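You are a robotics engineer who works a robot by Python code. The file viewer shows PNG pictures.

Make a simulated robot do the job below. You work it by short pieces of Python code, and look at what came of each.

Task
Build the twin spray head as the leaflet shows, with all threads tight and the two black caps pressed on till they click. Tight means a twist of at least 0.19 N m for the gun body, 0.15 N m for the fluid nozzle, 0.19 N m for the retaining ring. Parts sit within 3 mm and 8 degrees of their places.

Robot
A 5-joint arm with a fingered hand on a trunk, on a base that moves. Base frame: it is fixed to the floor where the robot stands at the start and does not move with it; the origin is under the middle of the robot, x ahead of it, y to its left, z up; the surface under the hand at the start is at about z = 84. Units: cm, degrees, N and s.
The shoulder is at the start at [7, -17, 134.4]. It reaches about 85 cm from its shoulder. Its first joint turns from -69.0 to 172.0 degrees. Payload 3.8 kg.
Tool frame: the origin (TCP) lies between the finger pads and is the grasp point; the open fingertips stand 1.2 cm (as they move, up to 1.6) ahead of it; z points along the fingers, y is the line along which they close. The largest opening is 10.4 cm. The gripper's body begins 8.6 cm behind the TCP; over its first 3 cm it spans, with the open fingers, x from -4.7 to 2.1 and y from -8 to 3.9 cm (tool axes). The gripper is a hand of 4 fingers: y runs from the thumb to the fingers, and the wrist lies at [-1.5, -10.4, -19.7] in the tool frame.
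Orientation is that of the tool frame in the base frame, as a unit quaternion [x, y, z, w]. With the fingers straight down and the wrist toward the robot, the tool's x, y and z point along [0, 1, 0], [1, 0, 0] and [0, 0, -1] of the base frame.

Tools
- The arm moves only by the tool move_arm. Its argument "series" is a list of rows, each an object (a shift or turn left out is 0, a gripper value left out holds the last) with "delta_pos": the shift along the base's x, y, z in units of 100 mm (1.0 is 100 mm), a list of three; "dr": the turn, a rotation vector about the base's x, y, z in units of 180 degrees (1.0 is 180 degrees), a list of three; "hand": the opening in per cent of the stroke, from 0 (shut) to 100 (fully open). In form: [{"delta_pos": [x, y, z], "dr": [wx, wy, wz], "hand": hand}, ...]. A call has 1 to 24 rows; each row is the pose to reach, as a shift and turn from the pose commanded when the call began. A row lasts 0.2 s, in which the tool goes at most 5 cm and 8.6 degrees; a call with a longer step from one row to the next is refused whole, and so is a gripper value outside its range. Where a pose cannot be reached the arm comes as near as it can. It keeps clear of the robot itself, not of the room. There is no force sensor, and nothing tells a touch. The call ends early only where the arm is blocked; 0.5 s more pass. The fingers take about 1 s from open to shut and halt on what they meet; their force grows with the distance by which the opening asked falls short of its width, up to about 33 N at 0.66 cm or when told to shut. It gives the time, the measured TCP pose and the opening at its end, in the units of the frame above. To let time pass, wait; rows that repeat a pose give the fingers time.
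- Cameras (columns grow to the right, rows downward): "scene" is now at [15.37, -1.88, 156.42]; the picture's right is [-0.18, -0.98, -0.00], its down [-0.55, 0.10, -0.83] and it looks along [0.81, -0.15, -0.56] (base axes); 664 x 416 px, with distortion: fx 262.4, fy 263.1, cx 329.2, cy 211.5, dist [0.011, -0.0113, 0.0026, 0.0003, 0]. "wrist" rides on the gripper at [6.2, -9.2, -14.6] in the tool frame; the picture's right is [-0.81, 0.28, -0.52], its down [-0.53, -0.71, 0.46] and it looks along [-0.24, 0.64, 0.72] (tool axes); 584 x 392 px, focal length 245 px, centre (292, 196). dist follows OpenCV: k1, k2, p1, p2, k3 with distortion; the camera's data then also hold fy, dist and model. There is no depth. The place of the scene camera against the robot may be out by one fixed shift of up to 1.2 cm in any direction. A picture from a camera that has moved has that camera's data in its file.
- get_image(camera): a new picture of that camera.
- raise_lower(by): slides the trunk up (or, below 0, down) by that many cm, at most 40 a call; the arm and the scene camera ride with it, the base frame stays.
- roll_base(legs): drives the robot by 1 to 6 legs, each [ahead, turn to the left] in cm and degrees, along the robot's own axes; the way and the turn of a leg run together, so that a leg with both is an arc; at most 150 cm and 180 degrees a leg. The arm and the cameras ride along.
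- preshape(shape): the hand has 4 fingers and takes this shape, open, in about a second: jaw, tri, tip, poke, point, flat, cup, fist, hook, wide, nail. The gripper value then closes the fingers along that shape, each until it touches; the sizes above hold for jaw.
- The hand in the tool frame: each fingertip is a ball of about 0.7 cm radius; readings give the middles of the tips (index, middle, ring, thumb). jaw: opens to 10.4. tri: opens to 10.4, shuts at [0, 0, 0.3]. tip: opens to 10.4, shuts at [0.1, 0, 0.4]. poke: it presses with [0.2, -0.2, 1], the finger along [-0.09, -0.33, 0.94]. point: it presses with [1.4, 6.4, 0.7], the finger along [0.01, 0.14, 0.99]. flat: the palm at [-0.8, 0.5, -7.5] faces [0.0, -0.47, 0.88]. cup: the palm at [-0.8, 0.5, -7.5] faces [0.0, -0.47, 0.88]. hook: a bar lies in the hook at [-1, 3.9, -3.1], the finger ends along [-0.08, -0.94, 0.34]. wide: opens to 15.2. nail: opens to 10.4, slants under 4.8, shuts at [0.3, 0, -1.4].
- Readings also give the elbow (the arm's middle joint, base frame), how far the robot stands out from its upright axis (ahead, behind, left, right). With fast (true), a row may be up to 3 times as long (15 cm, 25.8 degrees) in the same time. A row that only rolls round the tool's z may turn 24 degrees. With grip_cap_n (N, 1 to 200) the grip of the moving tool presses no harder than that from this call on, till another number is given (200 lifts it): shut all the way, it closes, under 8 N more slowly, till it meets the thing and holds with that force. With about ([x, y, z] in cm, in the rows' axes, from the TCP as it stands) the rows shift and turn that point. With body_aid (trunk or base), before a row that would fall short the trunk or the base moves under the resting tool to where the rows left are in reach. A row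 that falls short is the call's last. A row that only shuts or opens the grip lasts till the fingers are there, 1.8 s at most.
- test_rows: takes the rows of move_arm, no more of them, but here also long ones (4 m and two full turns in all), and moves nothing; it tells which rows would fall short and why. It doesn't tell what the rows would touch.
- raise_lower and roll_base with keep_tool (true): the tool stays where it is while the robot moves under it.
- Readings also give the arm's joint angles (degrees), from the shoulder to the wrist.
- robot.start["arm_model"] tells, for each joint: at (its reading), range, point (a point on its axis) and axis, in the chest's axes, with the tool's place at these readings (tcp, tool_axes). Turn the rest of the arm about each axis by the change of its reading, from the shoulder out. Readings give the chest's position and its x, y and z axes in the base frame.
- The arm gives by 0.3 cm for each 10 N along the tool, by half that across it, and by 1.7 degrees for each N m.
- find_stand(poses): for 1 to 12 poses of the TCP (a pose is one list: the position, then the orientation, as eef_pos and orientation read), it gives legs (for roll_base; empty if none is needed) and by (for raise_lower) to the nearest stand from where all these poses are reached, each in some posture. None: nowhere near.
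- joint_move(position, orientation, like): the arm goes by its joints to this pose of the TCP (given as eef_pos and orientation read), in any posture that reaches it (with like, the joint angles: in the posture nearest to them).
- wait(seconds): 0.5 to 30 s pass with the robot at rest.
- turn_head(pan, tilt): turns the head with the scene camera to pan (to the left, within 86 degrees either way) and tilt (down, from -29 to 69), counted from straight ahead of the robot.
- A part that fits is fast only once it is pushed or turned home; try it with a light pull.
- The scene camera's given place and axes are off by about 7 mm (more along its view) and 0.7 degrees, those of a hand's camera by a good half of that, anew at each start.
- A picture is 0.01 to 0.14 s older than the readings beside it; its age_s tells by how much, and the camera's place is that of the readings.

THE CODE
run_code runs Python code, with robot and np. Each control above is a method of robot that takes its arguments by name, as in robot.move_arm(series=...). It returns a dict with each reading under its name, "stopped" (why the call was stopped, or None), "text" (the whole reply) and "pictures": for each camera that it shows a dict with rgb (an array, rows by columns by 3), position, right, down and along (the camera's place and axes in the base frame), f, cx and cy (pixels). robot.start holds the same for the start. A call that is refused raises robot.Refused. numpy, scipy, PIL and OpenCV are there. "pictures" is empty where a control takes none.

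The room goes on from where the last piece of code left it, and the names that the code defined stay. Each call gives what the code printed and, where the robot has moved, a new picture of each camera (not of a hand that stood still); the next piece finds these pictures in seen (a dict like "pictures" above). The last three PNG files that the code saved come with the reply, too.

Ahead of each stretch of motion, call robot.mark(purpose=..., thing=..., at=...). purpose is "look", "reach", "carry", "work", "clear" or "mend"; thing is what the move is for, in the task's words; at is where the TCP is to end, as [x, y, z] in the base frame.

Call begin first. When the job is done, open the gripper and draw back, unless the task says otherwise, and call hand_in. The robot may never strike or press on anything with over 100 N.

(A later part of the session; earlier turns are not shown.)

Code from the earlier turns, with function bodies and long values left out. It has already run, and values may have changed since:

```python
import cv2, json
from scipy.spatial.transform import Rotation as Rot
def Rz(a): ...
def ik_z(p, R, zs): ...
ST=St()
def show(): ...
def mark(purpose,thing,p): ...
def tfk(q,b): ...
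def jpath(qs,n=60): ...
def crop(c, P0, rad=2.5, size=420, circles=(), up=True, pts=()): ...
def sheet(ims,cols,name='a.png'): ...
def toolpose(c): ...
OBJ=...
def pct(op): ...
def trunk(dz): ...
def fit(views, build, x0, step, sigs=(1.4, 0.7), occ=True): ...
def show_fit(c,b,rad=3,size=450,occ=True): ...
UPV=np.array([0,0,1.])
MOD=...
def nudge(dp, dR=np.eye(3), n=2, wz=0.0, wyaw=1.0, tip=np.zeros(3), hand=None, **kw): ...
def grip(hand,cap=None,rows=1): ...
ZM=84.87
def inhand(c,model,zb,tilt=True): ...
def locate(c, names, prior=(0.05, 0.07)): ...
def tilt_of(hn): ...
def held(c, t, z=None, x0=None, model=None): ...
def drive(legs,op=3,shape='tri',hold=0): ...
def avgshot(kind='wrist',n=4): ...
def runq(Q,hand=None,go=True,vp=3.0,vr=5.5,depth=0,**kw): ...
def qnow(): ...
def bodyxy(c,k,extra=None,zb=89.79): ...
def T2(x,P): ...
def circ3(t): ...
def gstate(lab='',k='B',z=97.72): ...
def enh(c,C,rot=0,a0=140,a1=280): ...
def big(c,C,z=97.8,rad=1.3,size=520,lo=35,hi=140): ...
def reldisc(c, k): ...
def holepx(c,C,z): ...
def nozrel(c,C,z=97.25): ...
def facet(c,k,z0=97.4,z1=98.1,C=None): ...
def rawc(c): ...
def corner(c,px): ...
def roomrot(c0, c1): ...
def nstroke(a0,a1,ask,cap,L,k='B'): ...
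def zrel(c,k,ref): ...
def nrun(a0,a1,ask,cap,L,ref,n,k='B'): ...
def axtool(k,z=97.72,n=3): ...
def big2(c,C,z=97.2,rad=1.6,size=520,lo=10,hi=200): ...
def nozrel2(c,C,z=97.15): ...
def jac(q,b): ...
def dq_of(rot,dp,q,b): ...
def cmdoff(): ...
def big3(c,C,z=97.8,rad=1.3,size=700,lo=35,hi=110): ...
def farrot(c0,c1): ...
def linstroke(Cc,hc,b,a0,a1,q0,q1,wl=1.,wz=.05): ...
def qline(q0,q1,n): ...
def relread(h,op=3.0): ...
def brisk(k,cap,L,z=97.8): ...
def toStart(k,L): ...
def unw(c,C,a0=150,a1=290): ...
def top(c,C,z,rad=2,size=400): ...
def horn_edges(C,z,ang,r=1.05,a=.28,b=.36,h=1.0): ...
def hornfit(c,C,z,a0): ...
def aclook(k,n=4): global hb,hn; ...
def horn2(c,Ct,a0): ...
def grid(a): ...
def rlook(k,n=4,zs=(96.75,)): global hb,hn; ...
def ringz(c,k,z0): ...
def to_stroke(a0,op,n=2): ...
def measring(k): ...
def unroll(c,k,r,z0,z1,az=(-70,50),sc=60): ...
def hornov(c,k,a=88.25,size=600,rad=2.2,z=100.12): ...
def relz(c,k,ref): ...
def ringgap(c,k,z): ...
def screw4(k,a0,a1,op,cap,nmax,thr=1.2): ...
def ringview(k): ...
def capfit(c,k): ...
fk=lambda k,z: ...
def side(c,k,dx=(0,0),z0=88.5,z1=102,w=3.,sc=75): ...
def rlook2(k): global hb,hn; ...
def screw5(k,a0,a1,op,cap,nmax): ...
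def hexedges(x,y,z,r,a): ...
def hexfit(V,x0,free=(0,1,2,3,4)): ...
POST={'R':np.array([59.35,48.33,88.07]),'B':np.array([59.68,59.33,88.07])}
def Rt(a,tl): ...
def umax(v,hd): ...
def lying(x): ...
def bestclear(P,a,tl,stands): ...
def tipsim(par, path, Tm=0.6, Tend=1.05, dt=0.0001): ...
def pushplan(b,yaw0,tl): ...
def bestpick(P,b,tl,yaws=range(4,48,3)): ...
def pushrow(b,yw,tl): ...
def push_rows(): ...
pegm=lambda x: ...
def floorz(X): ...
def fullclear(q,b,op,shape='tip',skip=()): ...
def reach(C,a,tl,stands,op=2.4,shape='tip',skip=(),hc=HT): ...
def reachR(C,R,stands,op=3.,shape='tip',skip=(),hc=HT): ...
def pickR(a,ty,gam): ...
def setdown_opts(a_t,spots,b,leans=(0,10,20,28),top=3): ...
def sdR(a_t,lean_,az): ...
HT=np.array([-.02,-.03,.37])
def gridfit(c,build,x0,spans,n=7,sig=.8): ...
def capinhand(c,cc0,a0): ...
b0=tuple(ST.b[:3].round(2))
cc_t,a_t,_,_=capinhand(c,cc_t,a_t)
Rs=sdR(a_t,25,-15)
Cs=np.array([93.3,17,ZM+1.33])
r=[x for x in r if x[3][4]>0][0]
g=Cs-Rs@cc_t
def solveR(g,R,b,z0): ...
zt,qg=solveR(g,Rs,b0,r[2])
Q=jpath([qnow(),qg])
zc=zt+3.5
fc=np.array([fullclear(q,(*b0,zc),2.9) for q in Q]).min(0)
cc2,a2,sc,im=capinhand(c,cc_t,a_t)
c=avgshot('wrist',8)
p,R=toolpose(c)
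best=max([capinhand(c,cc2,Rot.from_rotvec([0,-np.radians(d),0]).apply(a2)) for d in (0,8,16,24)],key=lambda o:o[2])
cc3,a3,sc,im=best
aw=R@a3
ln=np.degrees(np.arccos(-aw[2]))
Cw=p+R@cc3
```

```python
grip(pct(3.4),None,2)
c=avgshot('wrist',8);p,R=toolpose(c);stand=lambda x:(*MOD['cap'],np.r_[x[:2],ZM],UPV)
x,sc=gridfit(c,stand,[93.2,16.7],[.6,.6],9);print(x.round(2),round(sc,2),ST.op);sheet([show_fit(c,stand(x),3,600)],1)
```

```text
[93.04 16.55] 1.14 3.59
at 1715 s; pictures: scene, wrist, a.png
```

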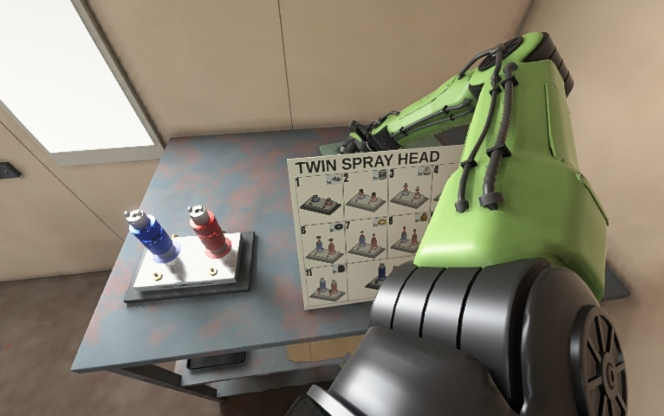

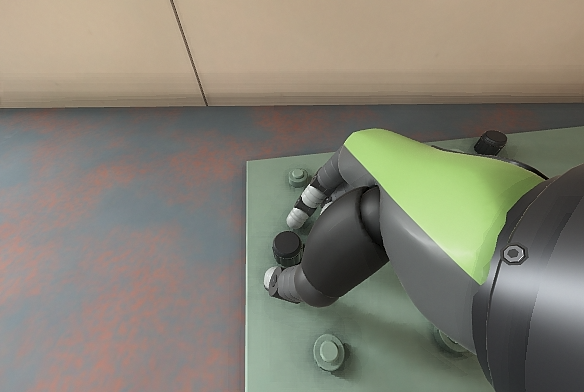

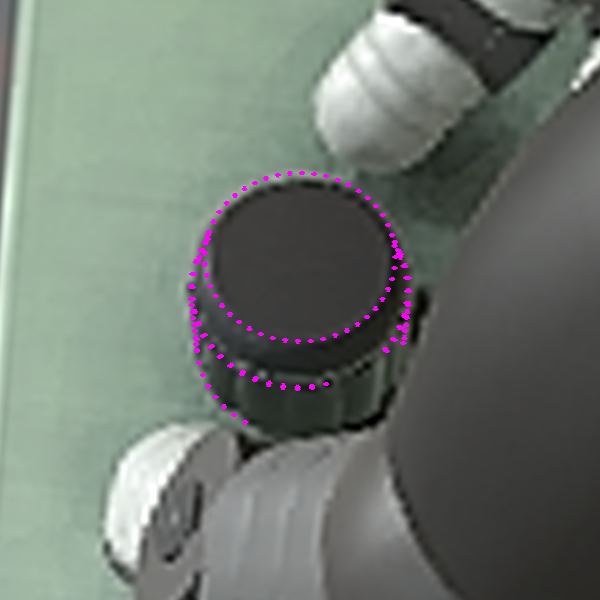

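```python
OBJ['capA']=('cap',x[0],x[1]);C=np.r_[x[:2],ZM+.97];b0=tuple(ST.b[:3].round(2));tilt=(0,-16)
for a in range(28,66,4):
    r=reachR(C,Rt(a,tilt),[b0],op=3.2,skip=['capA'])
    if r: print(a,r[0])
print('post B')
for b in [(13.28,22.1,hd) for hd in (76,84,91.6)]:
    for a in (85,92,100,108):
        r=reachR(POST['B']+[0,0,.97],Rt(a,tilt),[b],op=3.2)
        if r: print(a,r[0])
```

```text
36 (3.1, (17.26, 25.98, 43.97), 123.8, [-63, 118, 80, -10, 116], [6.1, 1.6, 27.3, 2.8])
40 (3.1, (17.26, 25.98, 43.97), 122.9, [-60, 116, 80, -7, 110], [5.7, 1.6, 28.1, 2.9])
44 (3.1, (17.26, 25.98, 43.97), 122.1, [-58, 114, 80, -4, 105], [5.5, 1.6, 28.9, 3.0])
48 (3.1, (17.26, 25.98, 43.97), 121.4, [-55, 112, 79, 0, 100], [5.2, 1.6, 29.8, 3.1])
52 (3.1, (17.26, 25.98, 43.97), 120.8, [-54, 111, 78, 4, 95], [4.9, 1.6, 30.7, 3.2])
56 (3.1, (17.26, 25.98, 43.97), 120.2, [-52, 110, 77, 8, 91], [4.6, 1.6, 31.6, 3.3])
60 (3.1, (17.26, 25.98, 43.97), 119.6, [-51, 109, 76, 12, 87], [4.3, 1.6, 32.5, 3.5])
64 (3.1, (17.26, 25.98, 43.97), 119.0, [-50, 109, 74, 16, 83], [3.9, 1.6, 33.5, 3.6])
post B
85 (3.7, (13.28, 22.1, 76.0), 124.9, [-58, 134, 118, -38, 118], [13.9, 2.2, 5.8, 1.4])
92 (3.7, (13.28, 22.1, 76.0), 123.2, [-52, 128, 119, -32, 106], [11.8, 2.2, 4.9, 1.5])
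100 (3.7, (13.28, 22.1, 76.0), 122.3, [-49, 123, 118, -25, 95], [10.0, 2.2, 3.9, 1.6])
108 (3.1, (13.28, 22.1, 76.0), 122.0, [-46, 120, 116, -17, 85], [8.7, 2.2, 3.1, 1.7])
85 (3.7, (13.28, 22.1, 84.0), 128.3, [-58, 115, 117, -40, 105], [12.6, 2.2, 5.8, 1.4])
92 (3.7, (13.28, 22.1, 84.0), 128.0, [-53, 109, 116, -34, 93], [10.5, 2.2, 4.9, 1.5])
100 (3.7, (13.28, 22.1, 84.0), 128.2, [-51, 104, 114, -27, 82], [8.9, 2.2, 3.9, 1.6])
108 (3.1, (13.28, 22.1, 84.0), 128.6, [-50, 101, 111, -19, 73], [8.0, 2.2, 3.1, 1.7])
85 (3.7, (13.28, 22.1, 91.6), 132.2, [-55, 94, 114, -40, 90], [10.6, 2.2, 5.8, 1.4])
92 (3.7, (13.28, 22.1, 91.6), 133.0, [-52, 89, 111, -34, 78], [8.9, 2.2, 4.9, 1.5])
100 (3.7, (13.28, 22.1, 91.6), 133.9, [-50, 85, 108, -25, 69], [8.0, 2.2, 3.9, 1.6])
108 (3.1, (13.28, 22.1, 91.6), 134.5, [-50, 84, 105, -17, 62], [7.6, 2.2, 3.1, 1.7])
at 1715 s; pictures: none, as the robot has not moved
```

```python
op=3.2;R1=Rt(48,tilt);g=C-R1@HT;zt,qg=solveR(g,R1,b0,121.4);zc=zt+3.0
Q=jpath([qnow(),qg]);fc=np.array([fullclear(q,(*b0,zc),3.4) for q in Q]).min(0);print(zt,ST.b[3],fc,min(tfk(q,(*b0,zc))[0][2] for q in Q)-ZM);assert fc.min()>.6
mark('reach','black cap',g)
trunk(zc-ST.b[3]);assert runq(Q,hand=pct(op))
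c=avgshot('wrist',8);p,R=toolpose(c);x,sc=gridfit(c,stand,C[:2],[.4,.4],7);C=np.r_[x,ZM+.97];e=p+R@HT-C;print(x.round(2),round(sc,2),'err',e.round(2));sheet([show_fit(c,stand(x),3,500)],1)
```

```text
121.4280503923061 120.52 [ 3.69  4.43 29.3   1.66] 4.27243056427028
[93.18 16.96] 1.31 err [ 0.01 -0.18  2.99]
at 1720 s; pictures: scene, wrist, a.png
```

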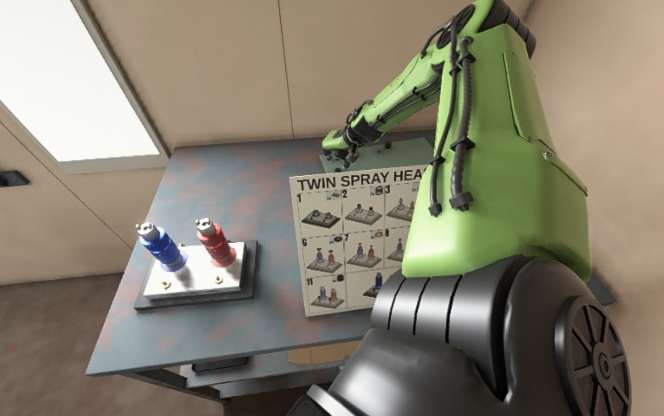

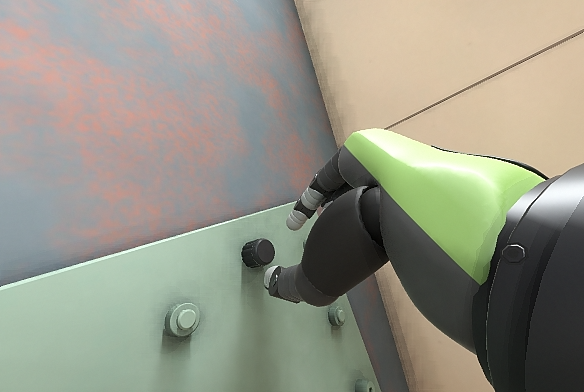

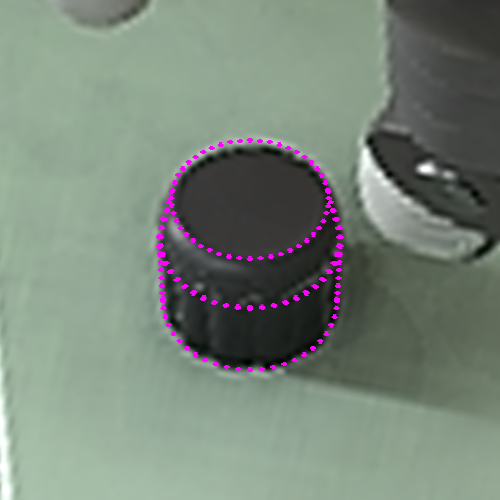

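```python
def caplook(x0,n=8):
    c=avgshot('wrist',n);p,R=toolpose(c);x,sc=gridfit(c,stand,x0,[.3,.3],7);e=p+R@HT-np.r_[x,ZM+.97];print(x.round(2),round(sc,2),'err',e.round(2),'in tool',(R.T@np.r_[e[:2],0]).round(2));return c,x,e,R
d,_=nudge(np.r_[-e[:2]*.7,0],n=1,tip=HT,wz=.3,wyaw=.3);trunk(-e[2]-d[2])
c,x,e,R=caplook(x);ims=[show_fit(c,stand(x),2.5,500)]
et=R.T@np.r_[e[:2],0]
if abs(et[0])<.09 and abs(et[1])<.2 and abs(e[2])<.18:
    grip(pct(1.4),5,3);c,x,e,R=caplook(x);ims+=[show_fit(c,stand(x),2.5,500)];print(ST.op,ST.tips[[0,3]].round(2).tolist())
sheet(ims,2)
```

```text
[92.92 16.79] 1.16 err [ 0.14 -0.   -0.06] in tool [-0.1   0.09  0.03]
at 1721 s; pictures: scene, wrist, a.png
```

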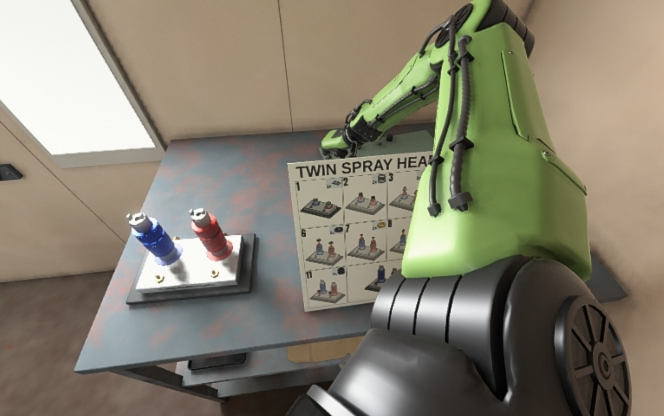

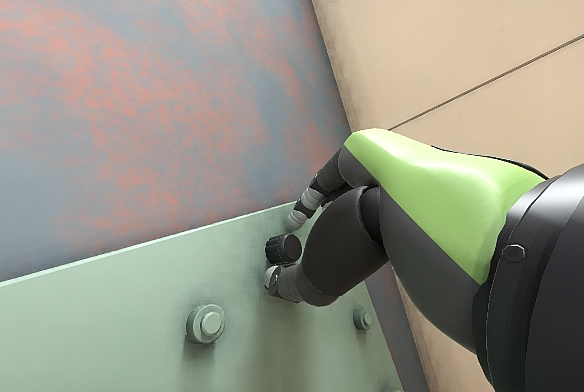

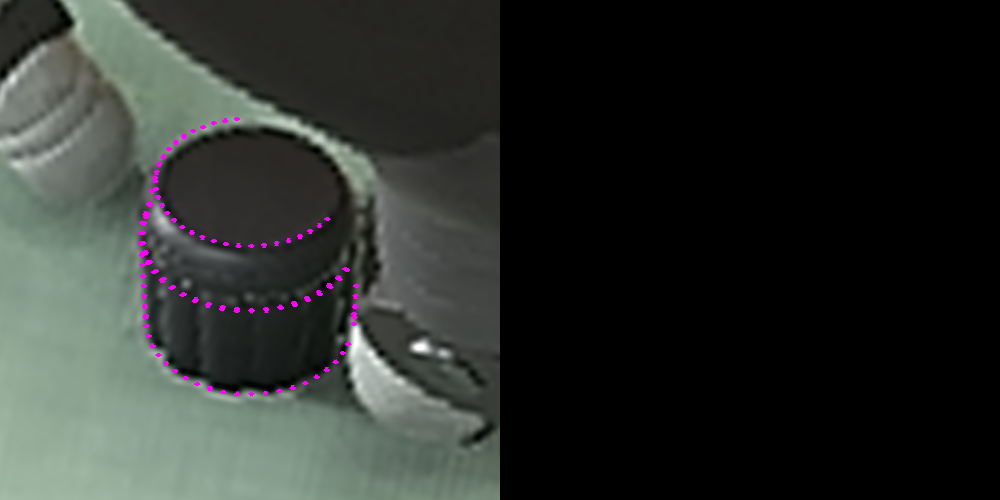

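```python
fm=lambda y:([(0,1.3,y[2],y[2]),(1.3,y[3]-.15,y[2]-.05,y[2]-.06),(y[3]-.15,y[3],y[2]-.06,y[4])],[],np.r_[y[:2],ZM],UPV)
y,s_=fit([c],fm,[*x,1.07,1.82,.89],[.03,.03,.02,.03,.02],sigs=(.8,.6));print(y.round(3),round(s_,2));im0=show_fit(c,fm(y),2,500)
grip(pct(1.4),5,3);cG=avgshot('wrist',8);print(ST.op,ST.tips[[0,3]].round(2).tolist())
mark('carry','black cap',POST['B']+[0,0,1.3])
trunk(2.0);c=avgshot('wrist',8);print(ST.op,ST.tips[[0,3]].round(2).tolist())
p,R=toolpose(cG);p2,R2=toolpose(c);Cb=np.r_[x,ZM]
sheet([im0,crop(cG,Cb+[0,0,1],2,500),crop(c,p2+R2@R.T@(Cb+[0,0,1]-p),2,500)],3)
```

```text
[92.9  16.79  1.06  1.85  0.88] 1.33
1.73 [[0.2, 1.46, 0.39], [0.02, -1.93, 0.37]]
1.71 [[0.2, 1.46, 0.39], [0.02, -1.93, 0.37]]
at 1724 s; pictures: scene, wrist, a.png
```

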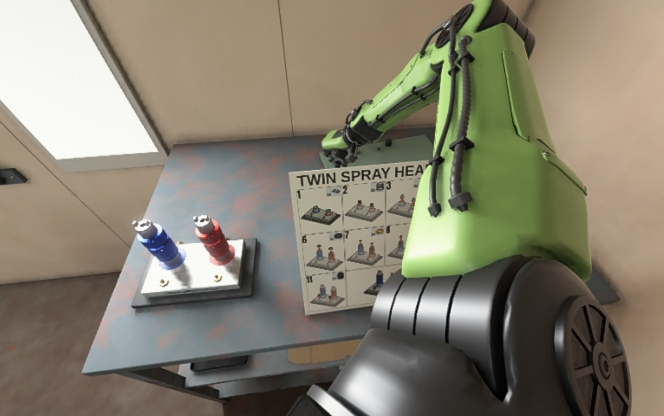

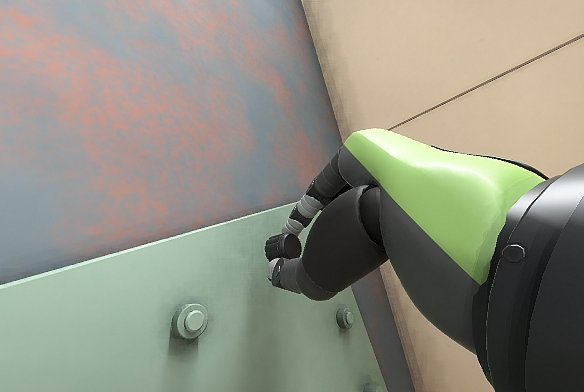

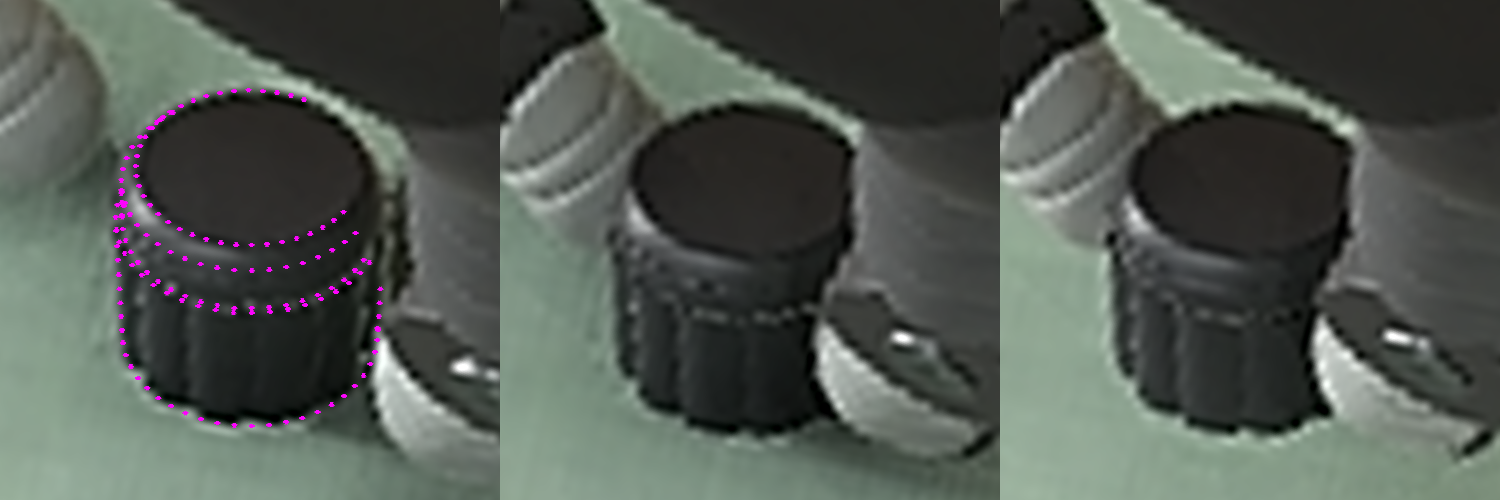

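```python
MOD['cap']=([(0,1.3,1.06,1.06),(1.3,1.7,1.01,1.),(1.7,1.85,1.,.88)],[])
hb,hn,x,sc=held(cG,'cap',x0=x);print(hb.round(2),hn.round(2),round(sc,2),tilt_of(hn).round(1));OBJ.pop('capA')
def plook(k,n=8):
    # cap in the hand against the post, both from the same picture
    c=avgshot('wrist',n);r=locate(c,['disc'+k]);p,R=toolpose(c)
    f=inhand(c,MOD['cap'],hb[2]);x0=[*hb[:2],-hn[0]/hn[2],-hn[1]/hn[2]];x,s=fit([c],f,x0,[.03,.03,.02,.02],sigs=(.8,));x2,s2=fit([c],lambda y:f([*y,*x0[2:]]),x0[:2],.03,sigs=(.8,))
    Cb=p+R@np.r_[x2,hb[2]];e=Cb-POST[k]
    print(r[0],r[1][:3].round(2),'body',bodyxy(c,k)[0],'| was',np.round(x0,2),'free',x.round(2),'%.2f'%s,'fixed',x2.round(2),'%.2f'%s2,'| err',e.round(2),'tilt',np.degrees(R@hn)[:2].round(1),'op',ST.op)
    return c,e,[show_fit(c,f([*x2,*x0[2:]]),2.5,600),crop(c,POST[k]+[0,0,.9],2.5,600,[(POST[k],.92),(POST[k],.29),(POST[k]+[0,0,1.2],.29)])]
trunk(148.2-ST.b[3]);print(ST.op);assert ST.op>1.55
drive([[-5.8,0],[0,81-ST.b[2]]],2.2,'tip',hold=1.7);print(ST.op);assert ST.op>1.55
tl=tilt_of(hn);Rp=Rt(96,tl);r=reachR(POST['B'],Rp,[tuple(ST.b[:3])],op=3.,hc=hb);print(r)
```

```text
[ 0.39 -0.13  1.19] [-0.27 -0.   -0.96] 1.26 [  0.2 -15.7]
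1.69
drive: arm 14.5 base 0.8 hand 14.3 [ 13.26  22.14  81.   148.19]
   landed [ 13.18  22.18  80.81 148.18] None
1.66
[(3.6, (13.18087585592377, 22.181413653568743, 80.80524066586561), 126.0, [-52, 114, 116, -29, 93], [10.4, 2.1, 4.2, 1.4])]
at 1730 s; pictures: scene, wrist
```

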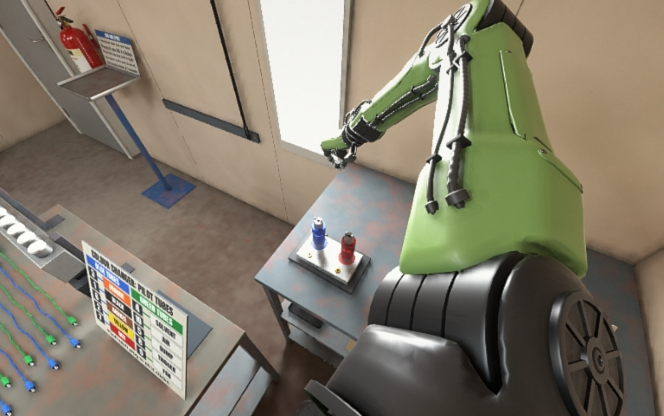

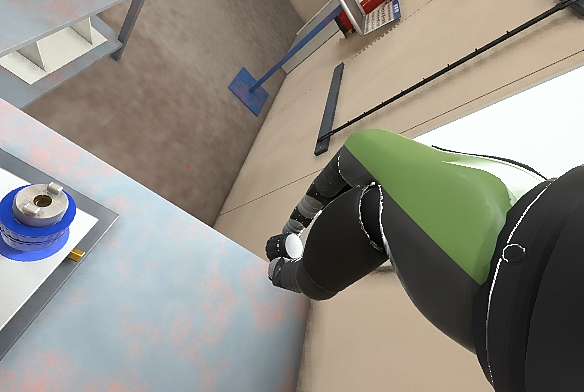

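```python
b0=tuple(ST.b[:3]);g=POST['B']-Rp@hb;zt,qg=solveR(g,Rp,b0,126);Q=jpath([qnow(),qg]);fc=np.array([fullclear(q,ST.b,2.2) for q in Q]).min(0);print(fc.round(1));assert fc.min()>2
assert runq(Q);trunk(g[2]+3.0-ST.p[2]);show()
c,e,ims=plook('B');s=avgshot('scene',4);sheet(ims+[crop(s,POST['B']+[3,0,7],11,600)],3)
```

```text
[21.5 24.2 20.1  8.9]
t 1734.8 p [59.89 59.49 92.21] yaw 96.0 z-axis [15.44  1.42] q [-51.9 114.6 116.1 -29.3  93. ] b [ 13.26  22.12  80.8  128.86] op 1.66 stop None
['discB'] [0.02 0.02 0.02] body [0.09 0.01] | was [ 0.39 -0.13 -0.28 -0.  ] free [ 0.32 -0.01 -0.29 -0.01] 1.16 fixed [ 0.3  -0.02] 1.15 | err [0.21 0.19 2.94] tilt [-0. -0.] op 1.66
at 1735 s; pictures: scene, wrist, a.png
```

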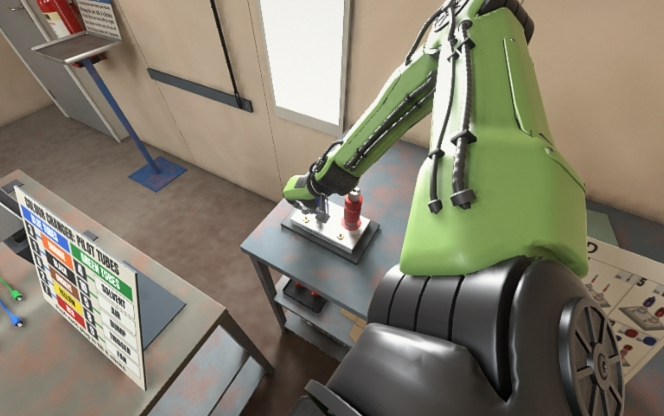

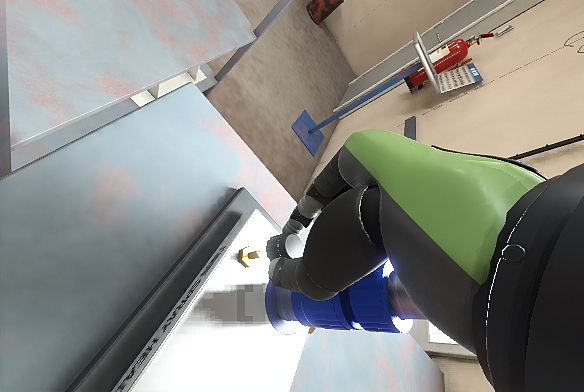

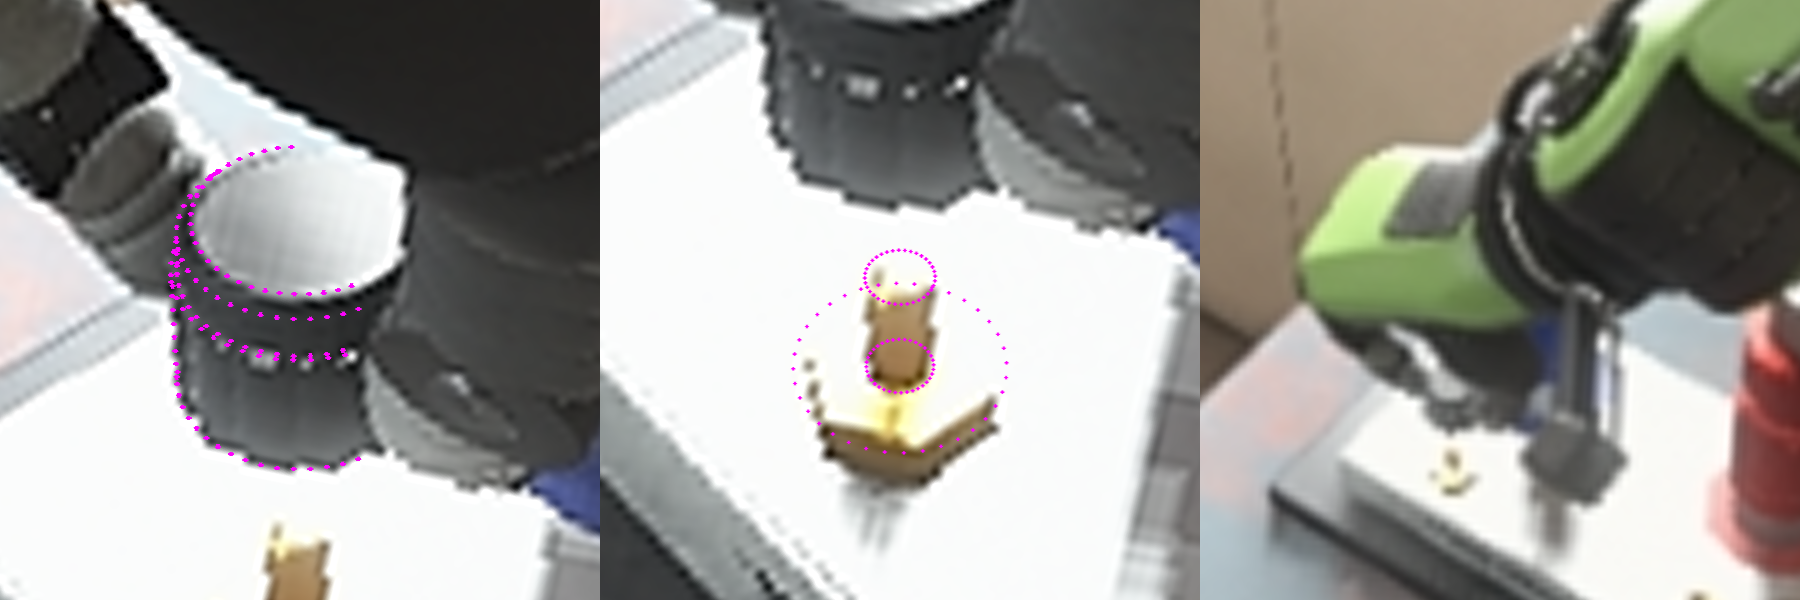

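```python
def rawpatch(c,gam=.6,box=(255,222,315,272),k=10):
    im=c['rgb'][box[1]:box[3],box[0]:box[2]].astype(float)/255;im=(im**gam*255).astype(np.uint8);im=cv2.resize(im,None,fx=k,fy=k,interpolation=cv2.INTER_CUBIC);im[::50,::5]=(255,0,255);im[::5,::50]=(255,0,255);return im
sheet([rawpatch(cG),rawpatch(c)],2)
```

```text
at 1735 s; pictures: a.png
```

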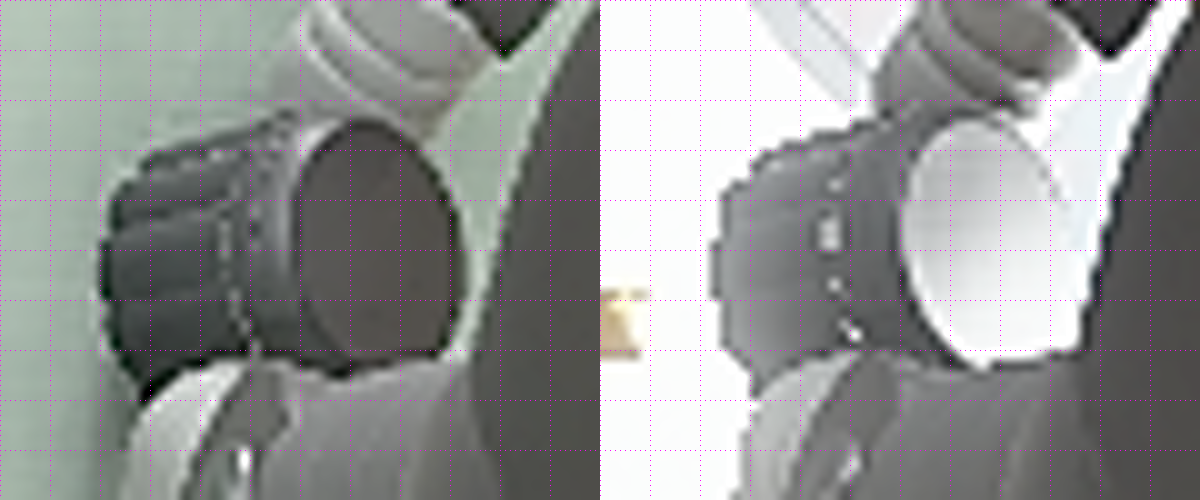

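```python
hb=np.array([.34,-.07,hb[2]])
def perr(c,k): p,R=toolpose(c);return p+R@hb-POST[k]
e=perr(c,'B');print(e.round(2));d,_=nudge(np.r_[-e[:2]*.75,0],n=1,tip=hb,wz=.5,wyaw=.1);trunk(1.6-e[2]-d[2])
c,_,ims=plook('B');e=perr(c,'B');print('err',e.round(2));sheet(ims,2)
```

```text
[0.18 0.13 2.93]
[] [0. 0. 0.] body [0.34 0.14] | was [ 0.34 -0.07 -0.28 -0.  ] free [ 0.32 -0.02 -0.3  -0.  ] 1.15 fixed [ 0.3  -0.02] 1.14 | err [0.02 0.06 1.69] tilt [-0.1 -0. ] op 1.66
err [-0.02  0.01  1.68]
at 1736 s; pictures: scene, wrist, a.png
```

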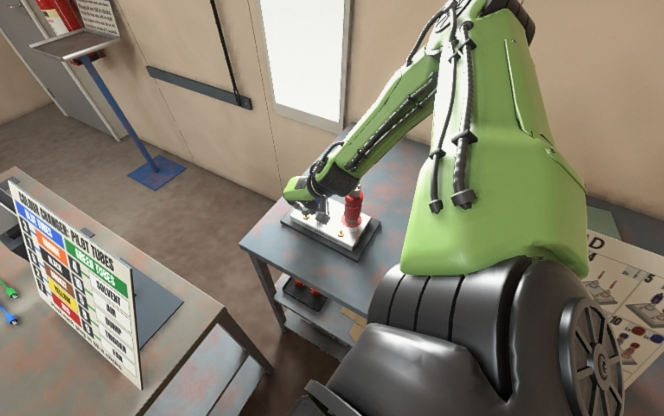

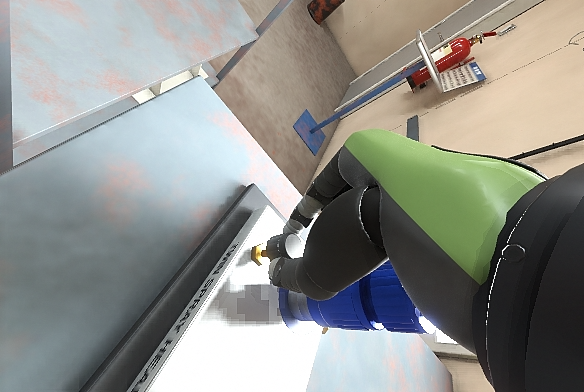

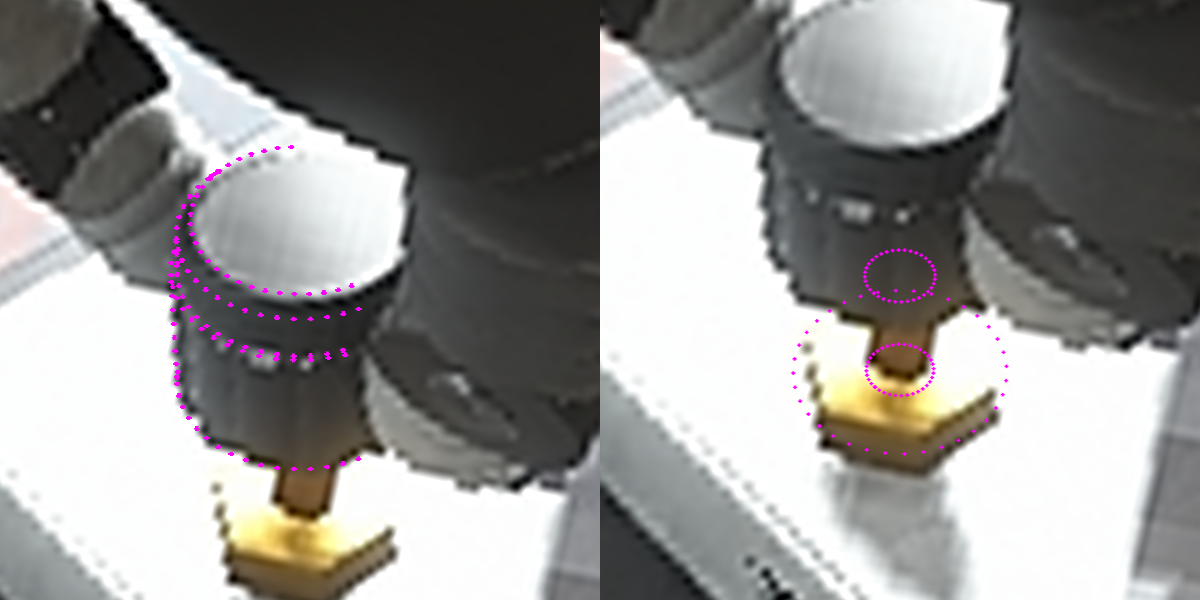

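```python
cPre=c;trunk(-.8)
c,_,ims=plook('B');e=perr(c,'B');print('err',e.round(2),ST.tips[[0,3]].round(2).tolist());sheet(ims,2);sheet([rawpatch(cPre,box=(245,222,305,272)),rawpatch(c,box=(245,222,305,272))],2,'c1.png')
```

```text
[] [0. 0. 0.] body [-0.02  0.02] | was [ 0.34 -0.07 -0.28 -0.  ] free [ 0.33 -0.02 -0.29  0.01] 1.15 fixed [ 0.31 -0.  ] 1.15 | err [-0.13  0.01  0.74] tilt [ 0. -0.] op 1.66
err [-0.16 -0.06  0.73] [[0.01, 1.4, 0.39], [-0.04, -1.81, 0.29]]
at 1737 s; pictures: scene, wrist, a.png, c1.png
```

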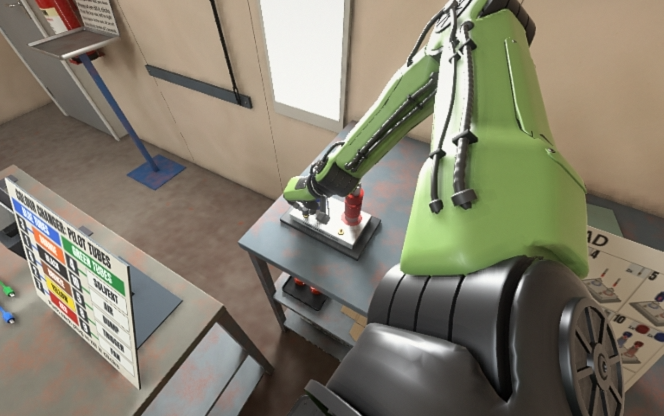

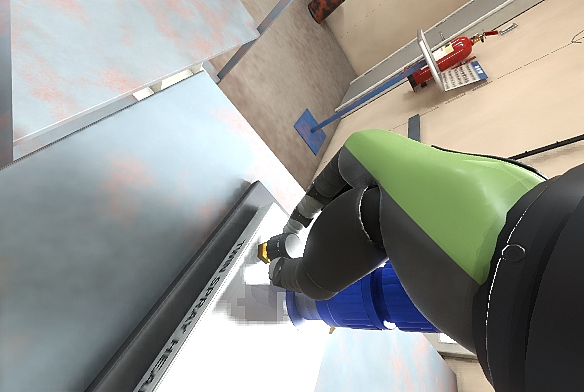

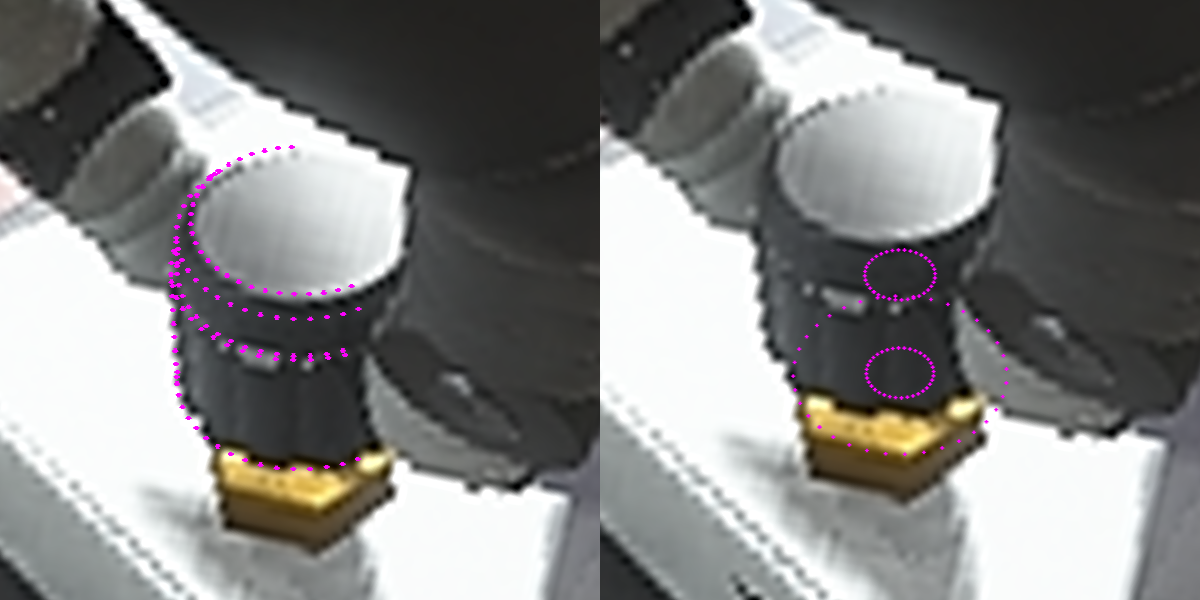

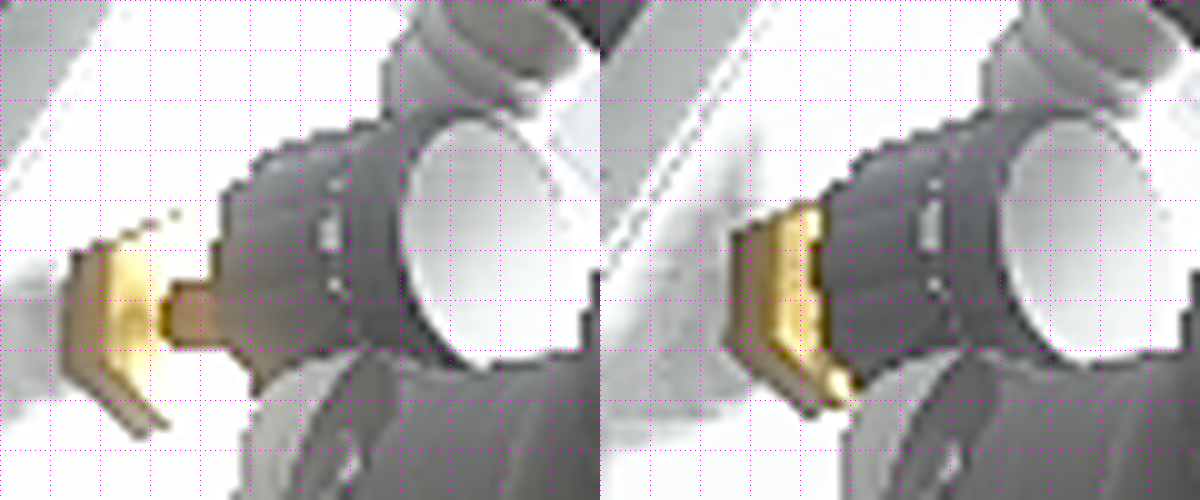

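```python
mark('work','black cap',POST['B']+[0,0,1.25])
c1_=c;trunk(-.75)
c,_,ims=plook('B');e=perr(c,'B');print('err',e.round(2),ST.tips[[0,3]].round(2).tolist());sheet(ims,2);sheet([rawpatch(c1_,box=(245,222,305,272)),rawpatch(c,box=(245,222,305,272))],2,'c1.png')
```

```text
[] [0. 0. 0.] body [0.36 0.17] | was [ 0.34 -0.07 -0.28 -0.  ] free [ 0.29 -0.01 -0.27 -0.02] 1.08 fixed [ 0.31 -0.04] 1.07 | err [0.06 0.03 0.2 ] tilt [0. 0.] op 1.65
err [0.03 0.   0.19] [[0.01, 1.4, 0.39], [-0.04, -1.81, 0.29]]
at 1738 s; pictures: scene, wrist, a.png, c1.png
```

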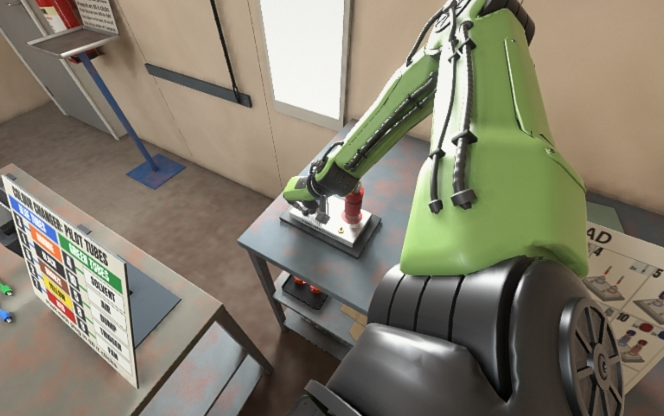

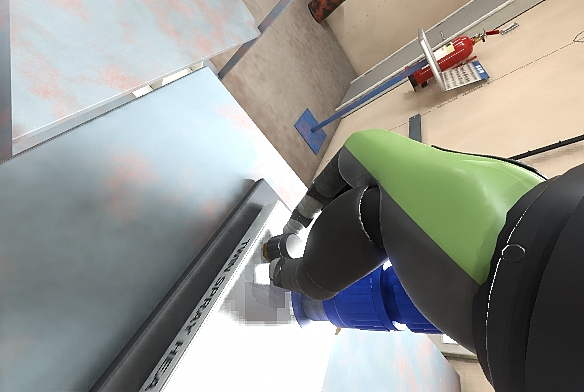

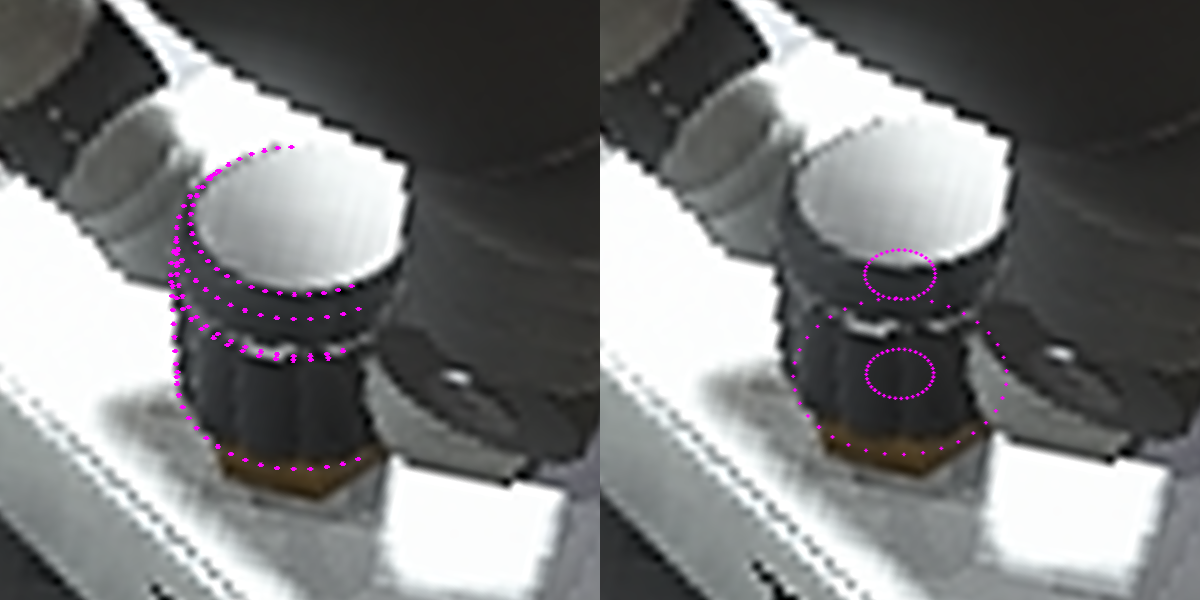

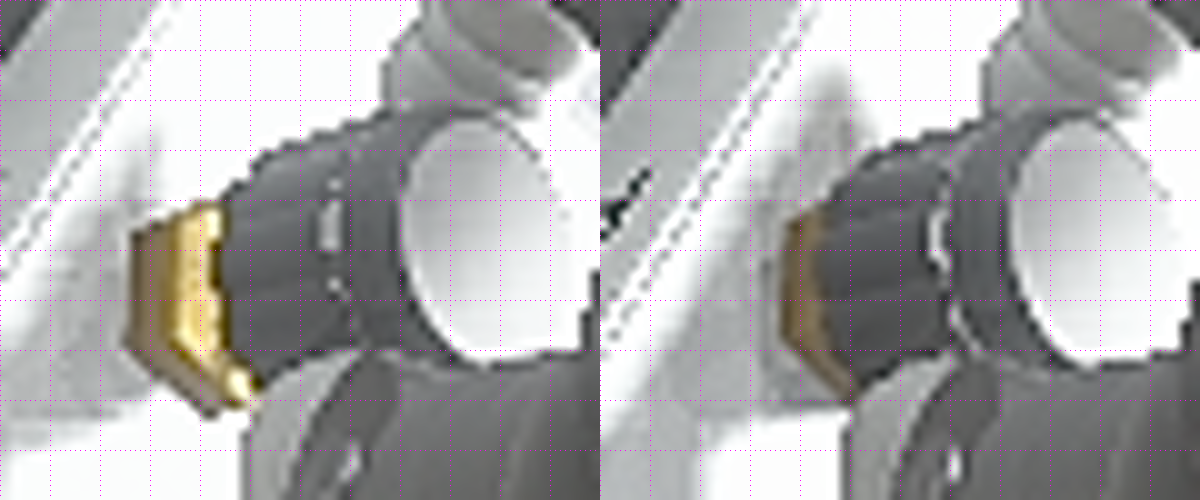

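```python
c2_=c;grip(pct(1.05),16,2);c3_=avgshot('wrist',6);print(ST.op,ST.tips[[0,3]].round(2).tolist(),perr(c3_,'B').round(2))
trunk(-.7)
c,_,ims=plook('B');e=perr(c,'B');print('err',e.round(2),ST.tips[[0,3]].round(2).tolist());sheet([rawpatch(x_,box=(250,222,310,272),k=8) for x_ in (c2_,c3_,c)],3,'c1.png');sheet(ims,2)
```

```text
1.53 [[0.25, 1.34, 0.36], [0.03, -1.6, 0.15]] [ 0.06 -0.02  0.19]
[] [0. 0. 0.] body [-0.06 -0.16] | was [ 0.34 -0.07 -0.28 -0.  ] free [ 0.21 -0.05 -0.23  0.05] 0.72 fixed [ 0.27 -0.  ] 0.71 | err [ 0.05 -0.04 -0.41] tilt [-0.2 -0.3] op 1.57
err [-0.01 -0.11 -0.43] [[0.25, 1.34, 0.36], [-0.21, -1.68, 0.14]]
at 1739 s; pictures: scene, wrist, c1.png, a.png
```

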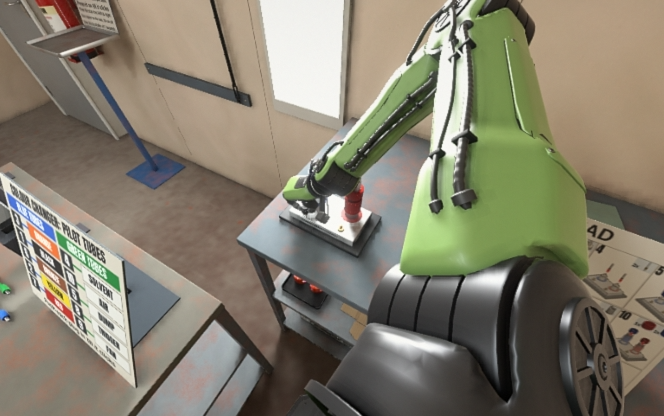

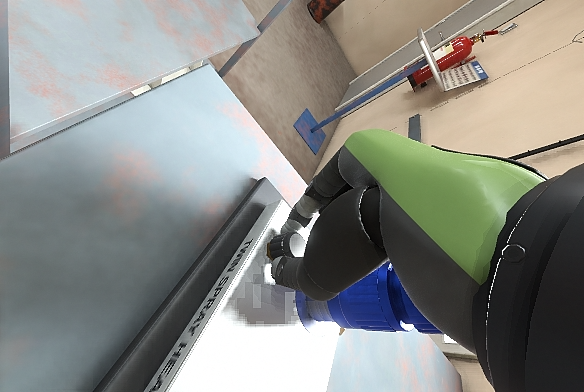

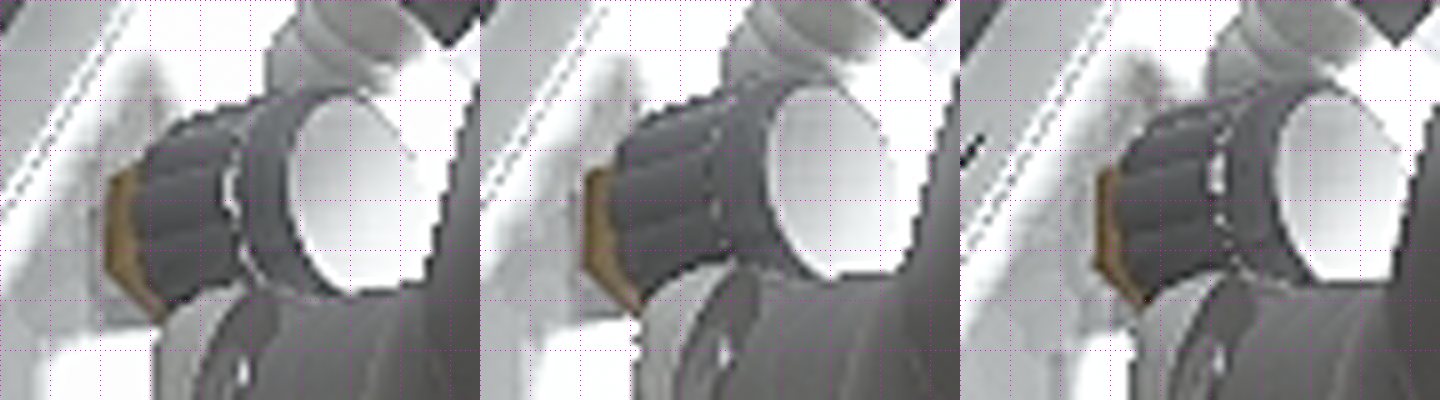

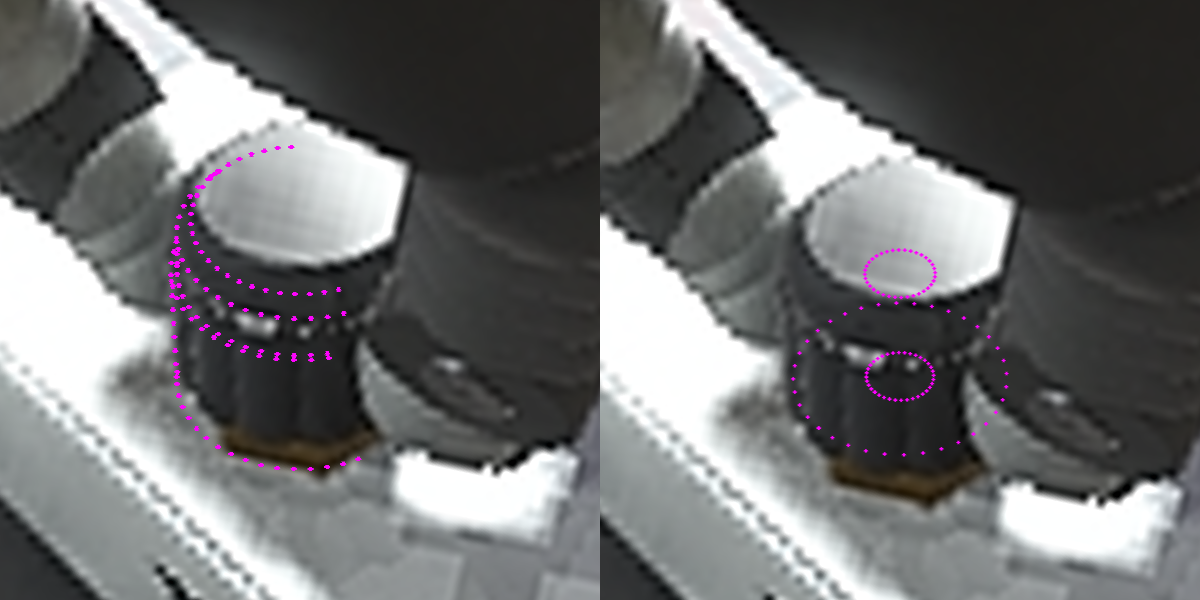

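```python
c4_=c;grip(pct(1.4),5,2);c5_=avgshot('wrist',6);print(ST.op,perr(c5_,'B').round(2))
trunk(.85)
c=avgshot('wrist',8);print(ST.op,perr(c,'B').round(2),ST.tips[[0,3]].round(2).tolist());sheet([rawpatch(x_,box=(250,222,310,272),k=8) for x_ in (c4_,c5_,c)],3,'c1.png')
```

```text
1.63 [-0.13  0.01 -0.56]
1.73 [-0.1  -0.02  0.34] [[0.14, 1.35, 0.35], [-0.14, -1.88, 0.19]]
at 1741 s; pictures: scene, wrist, c1.png
```

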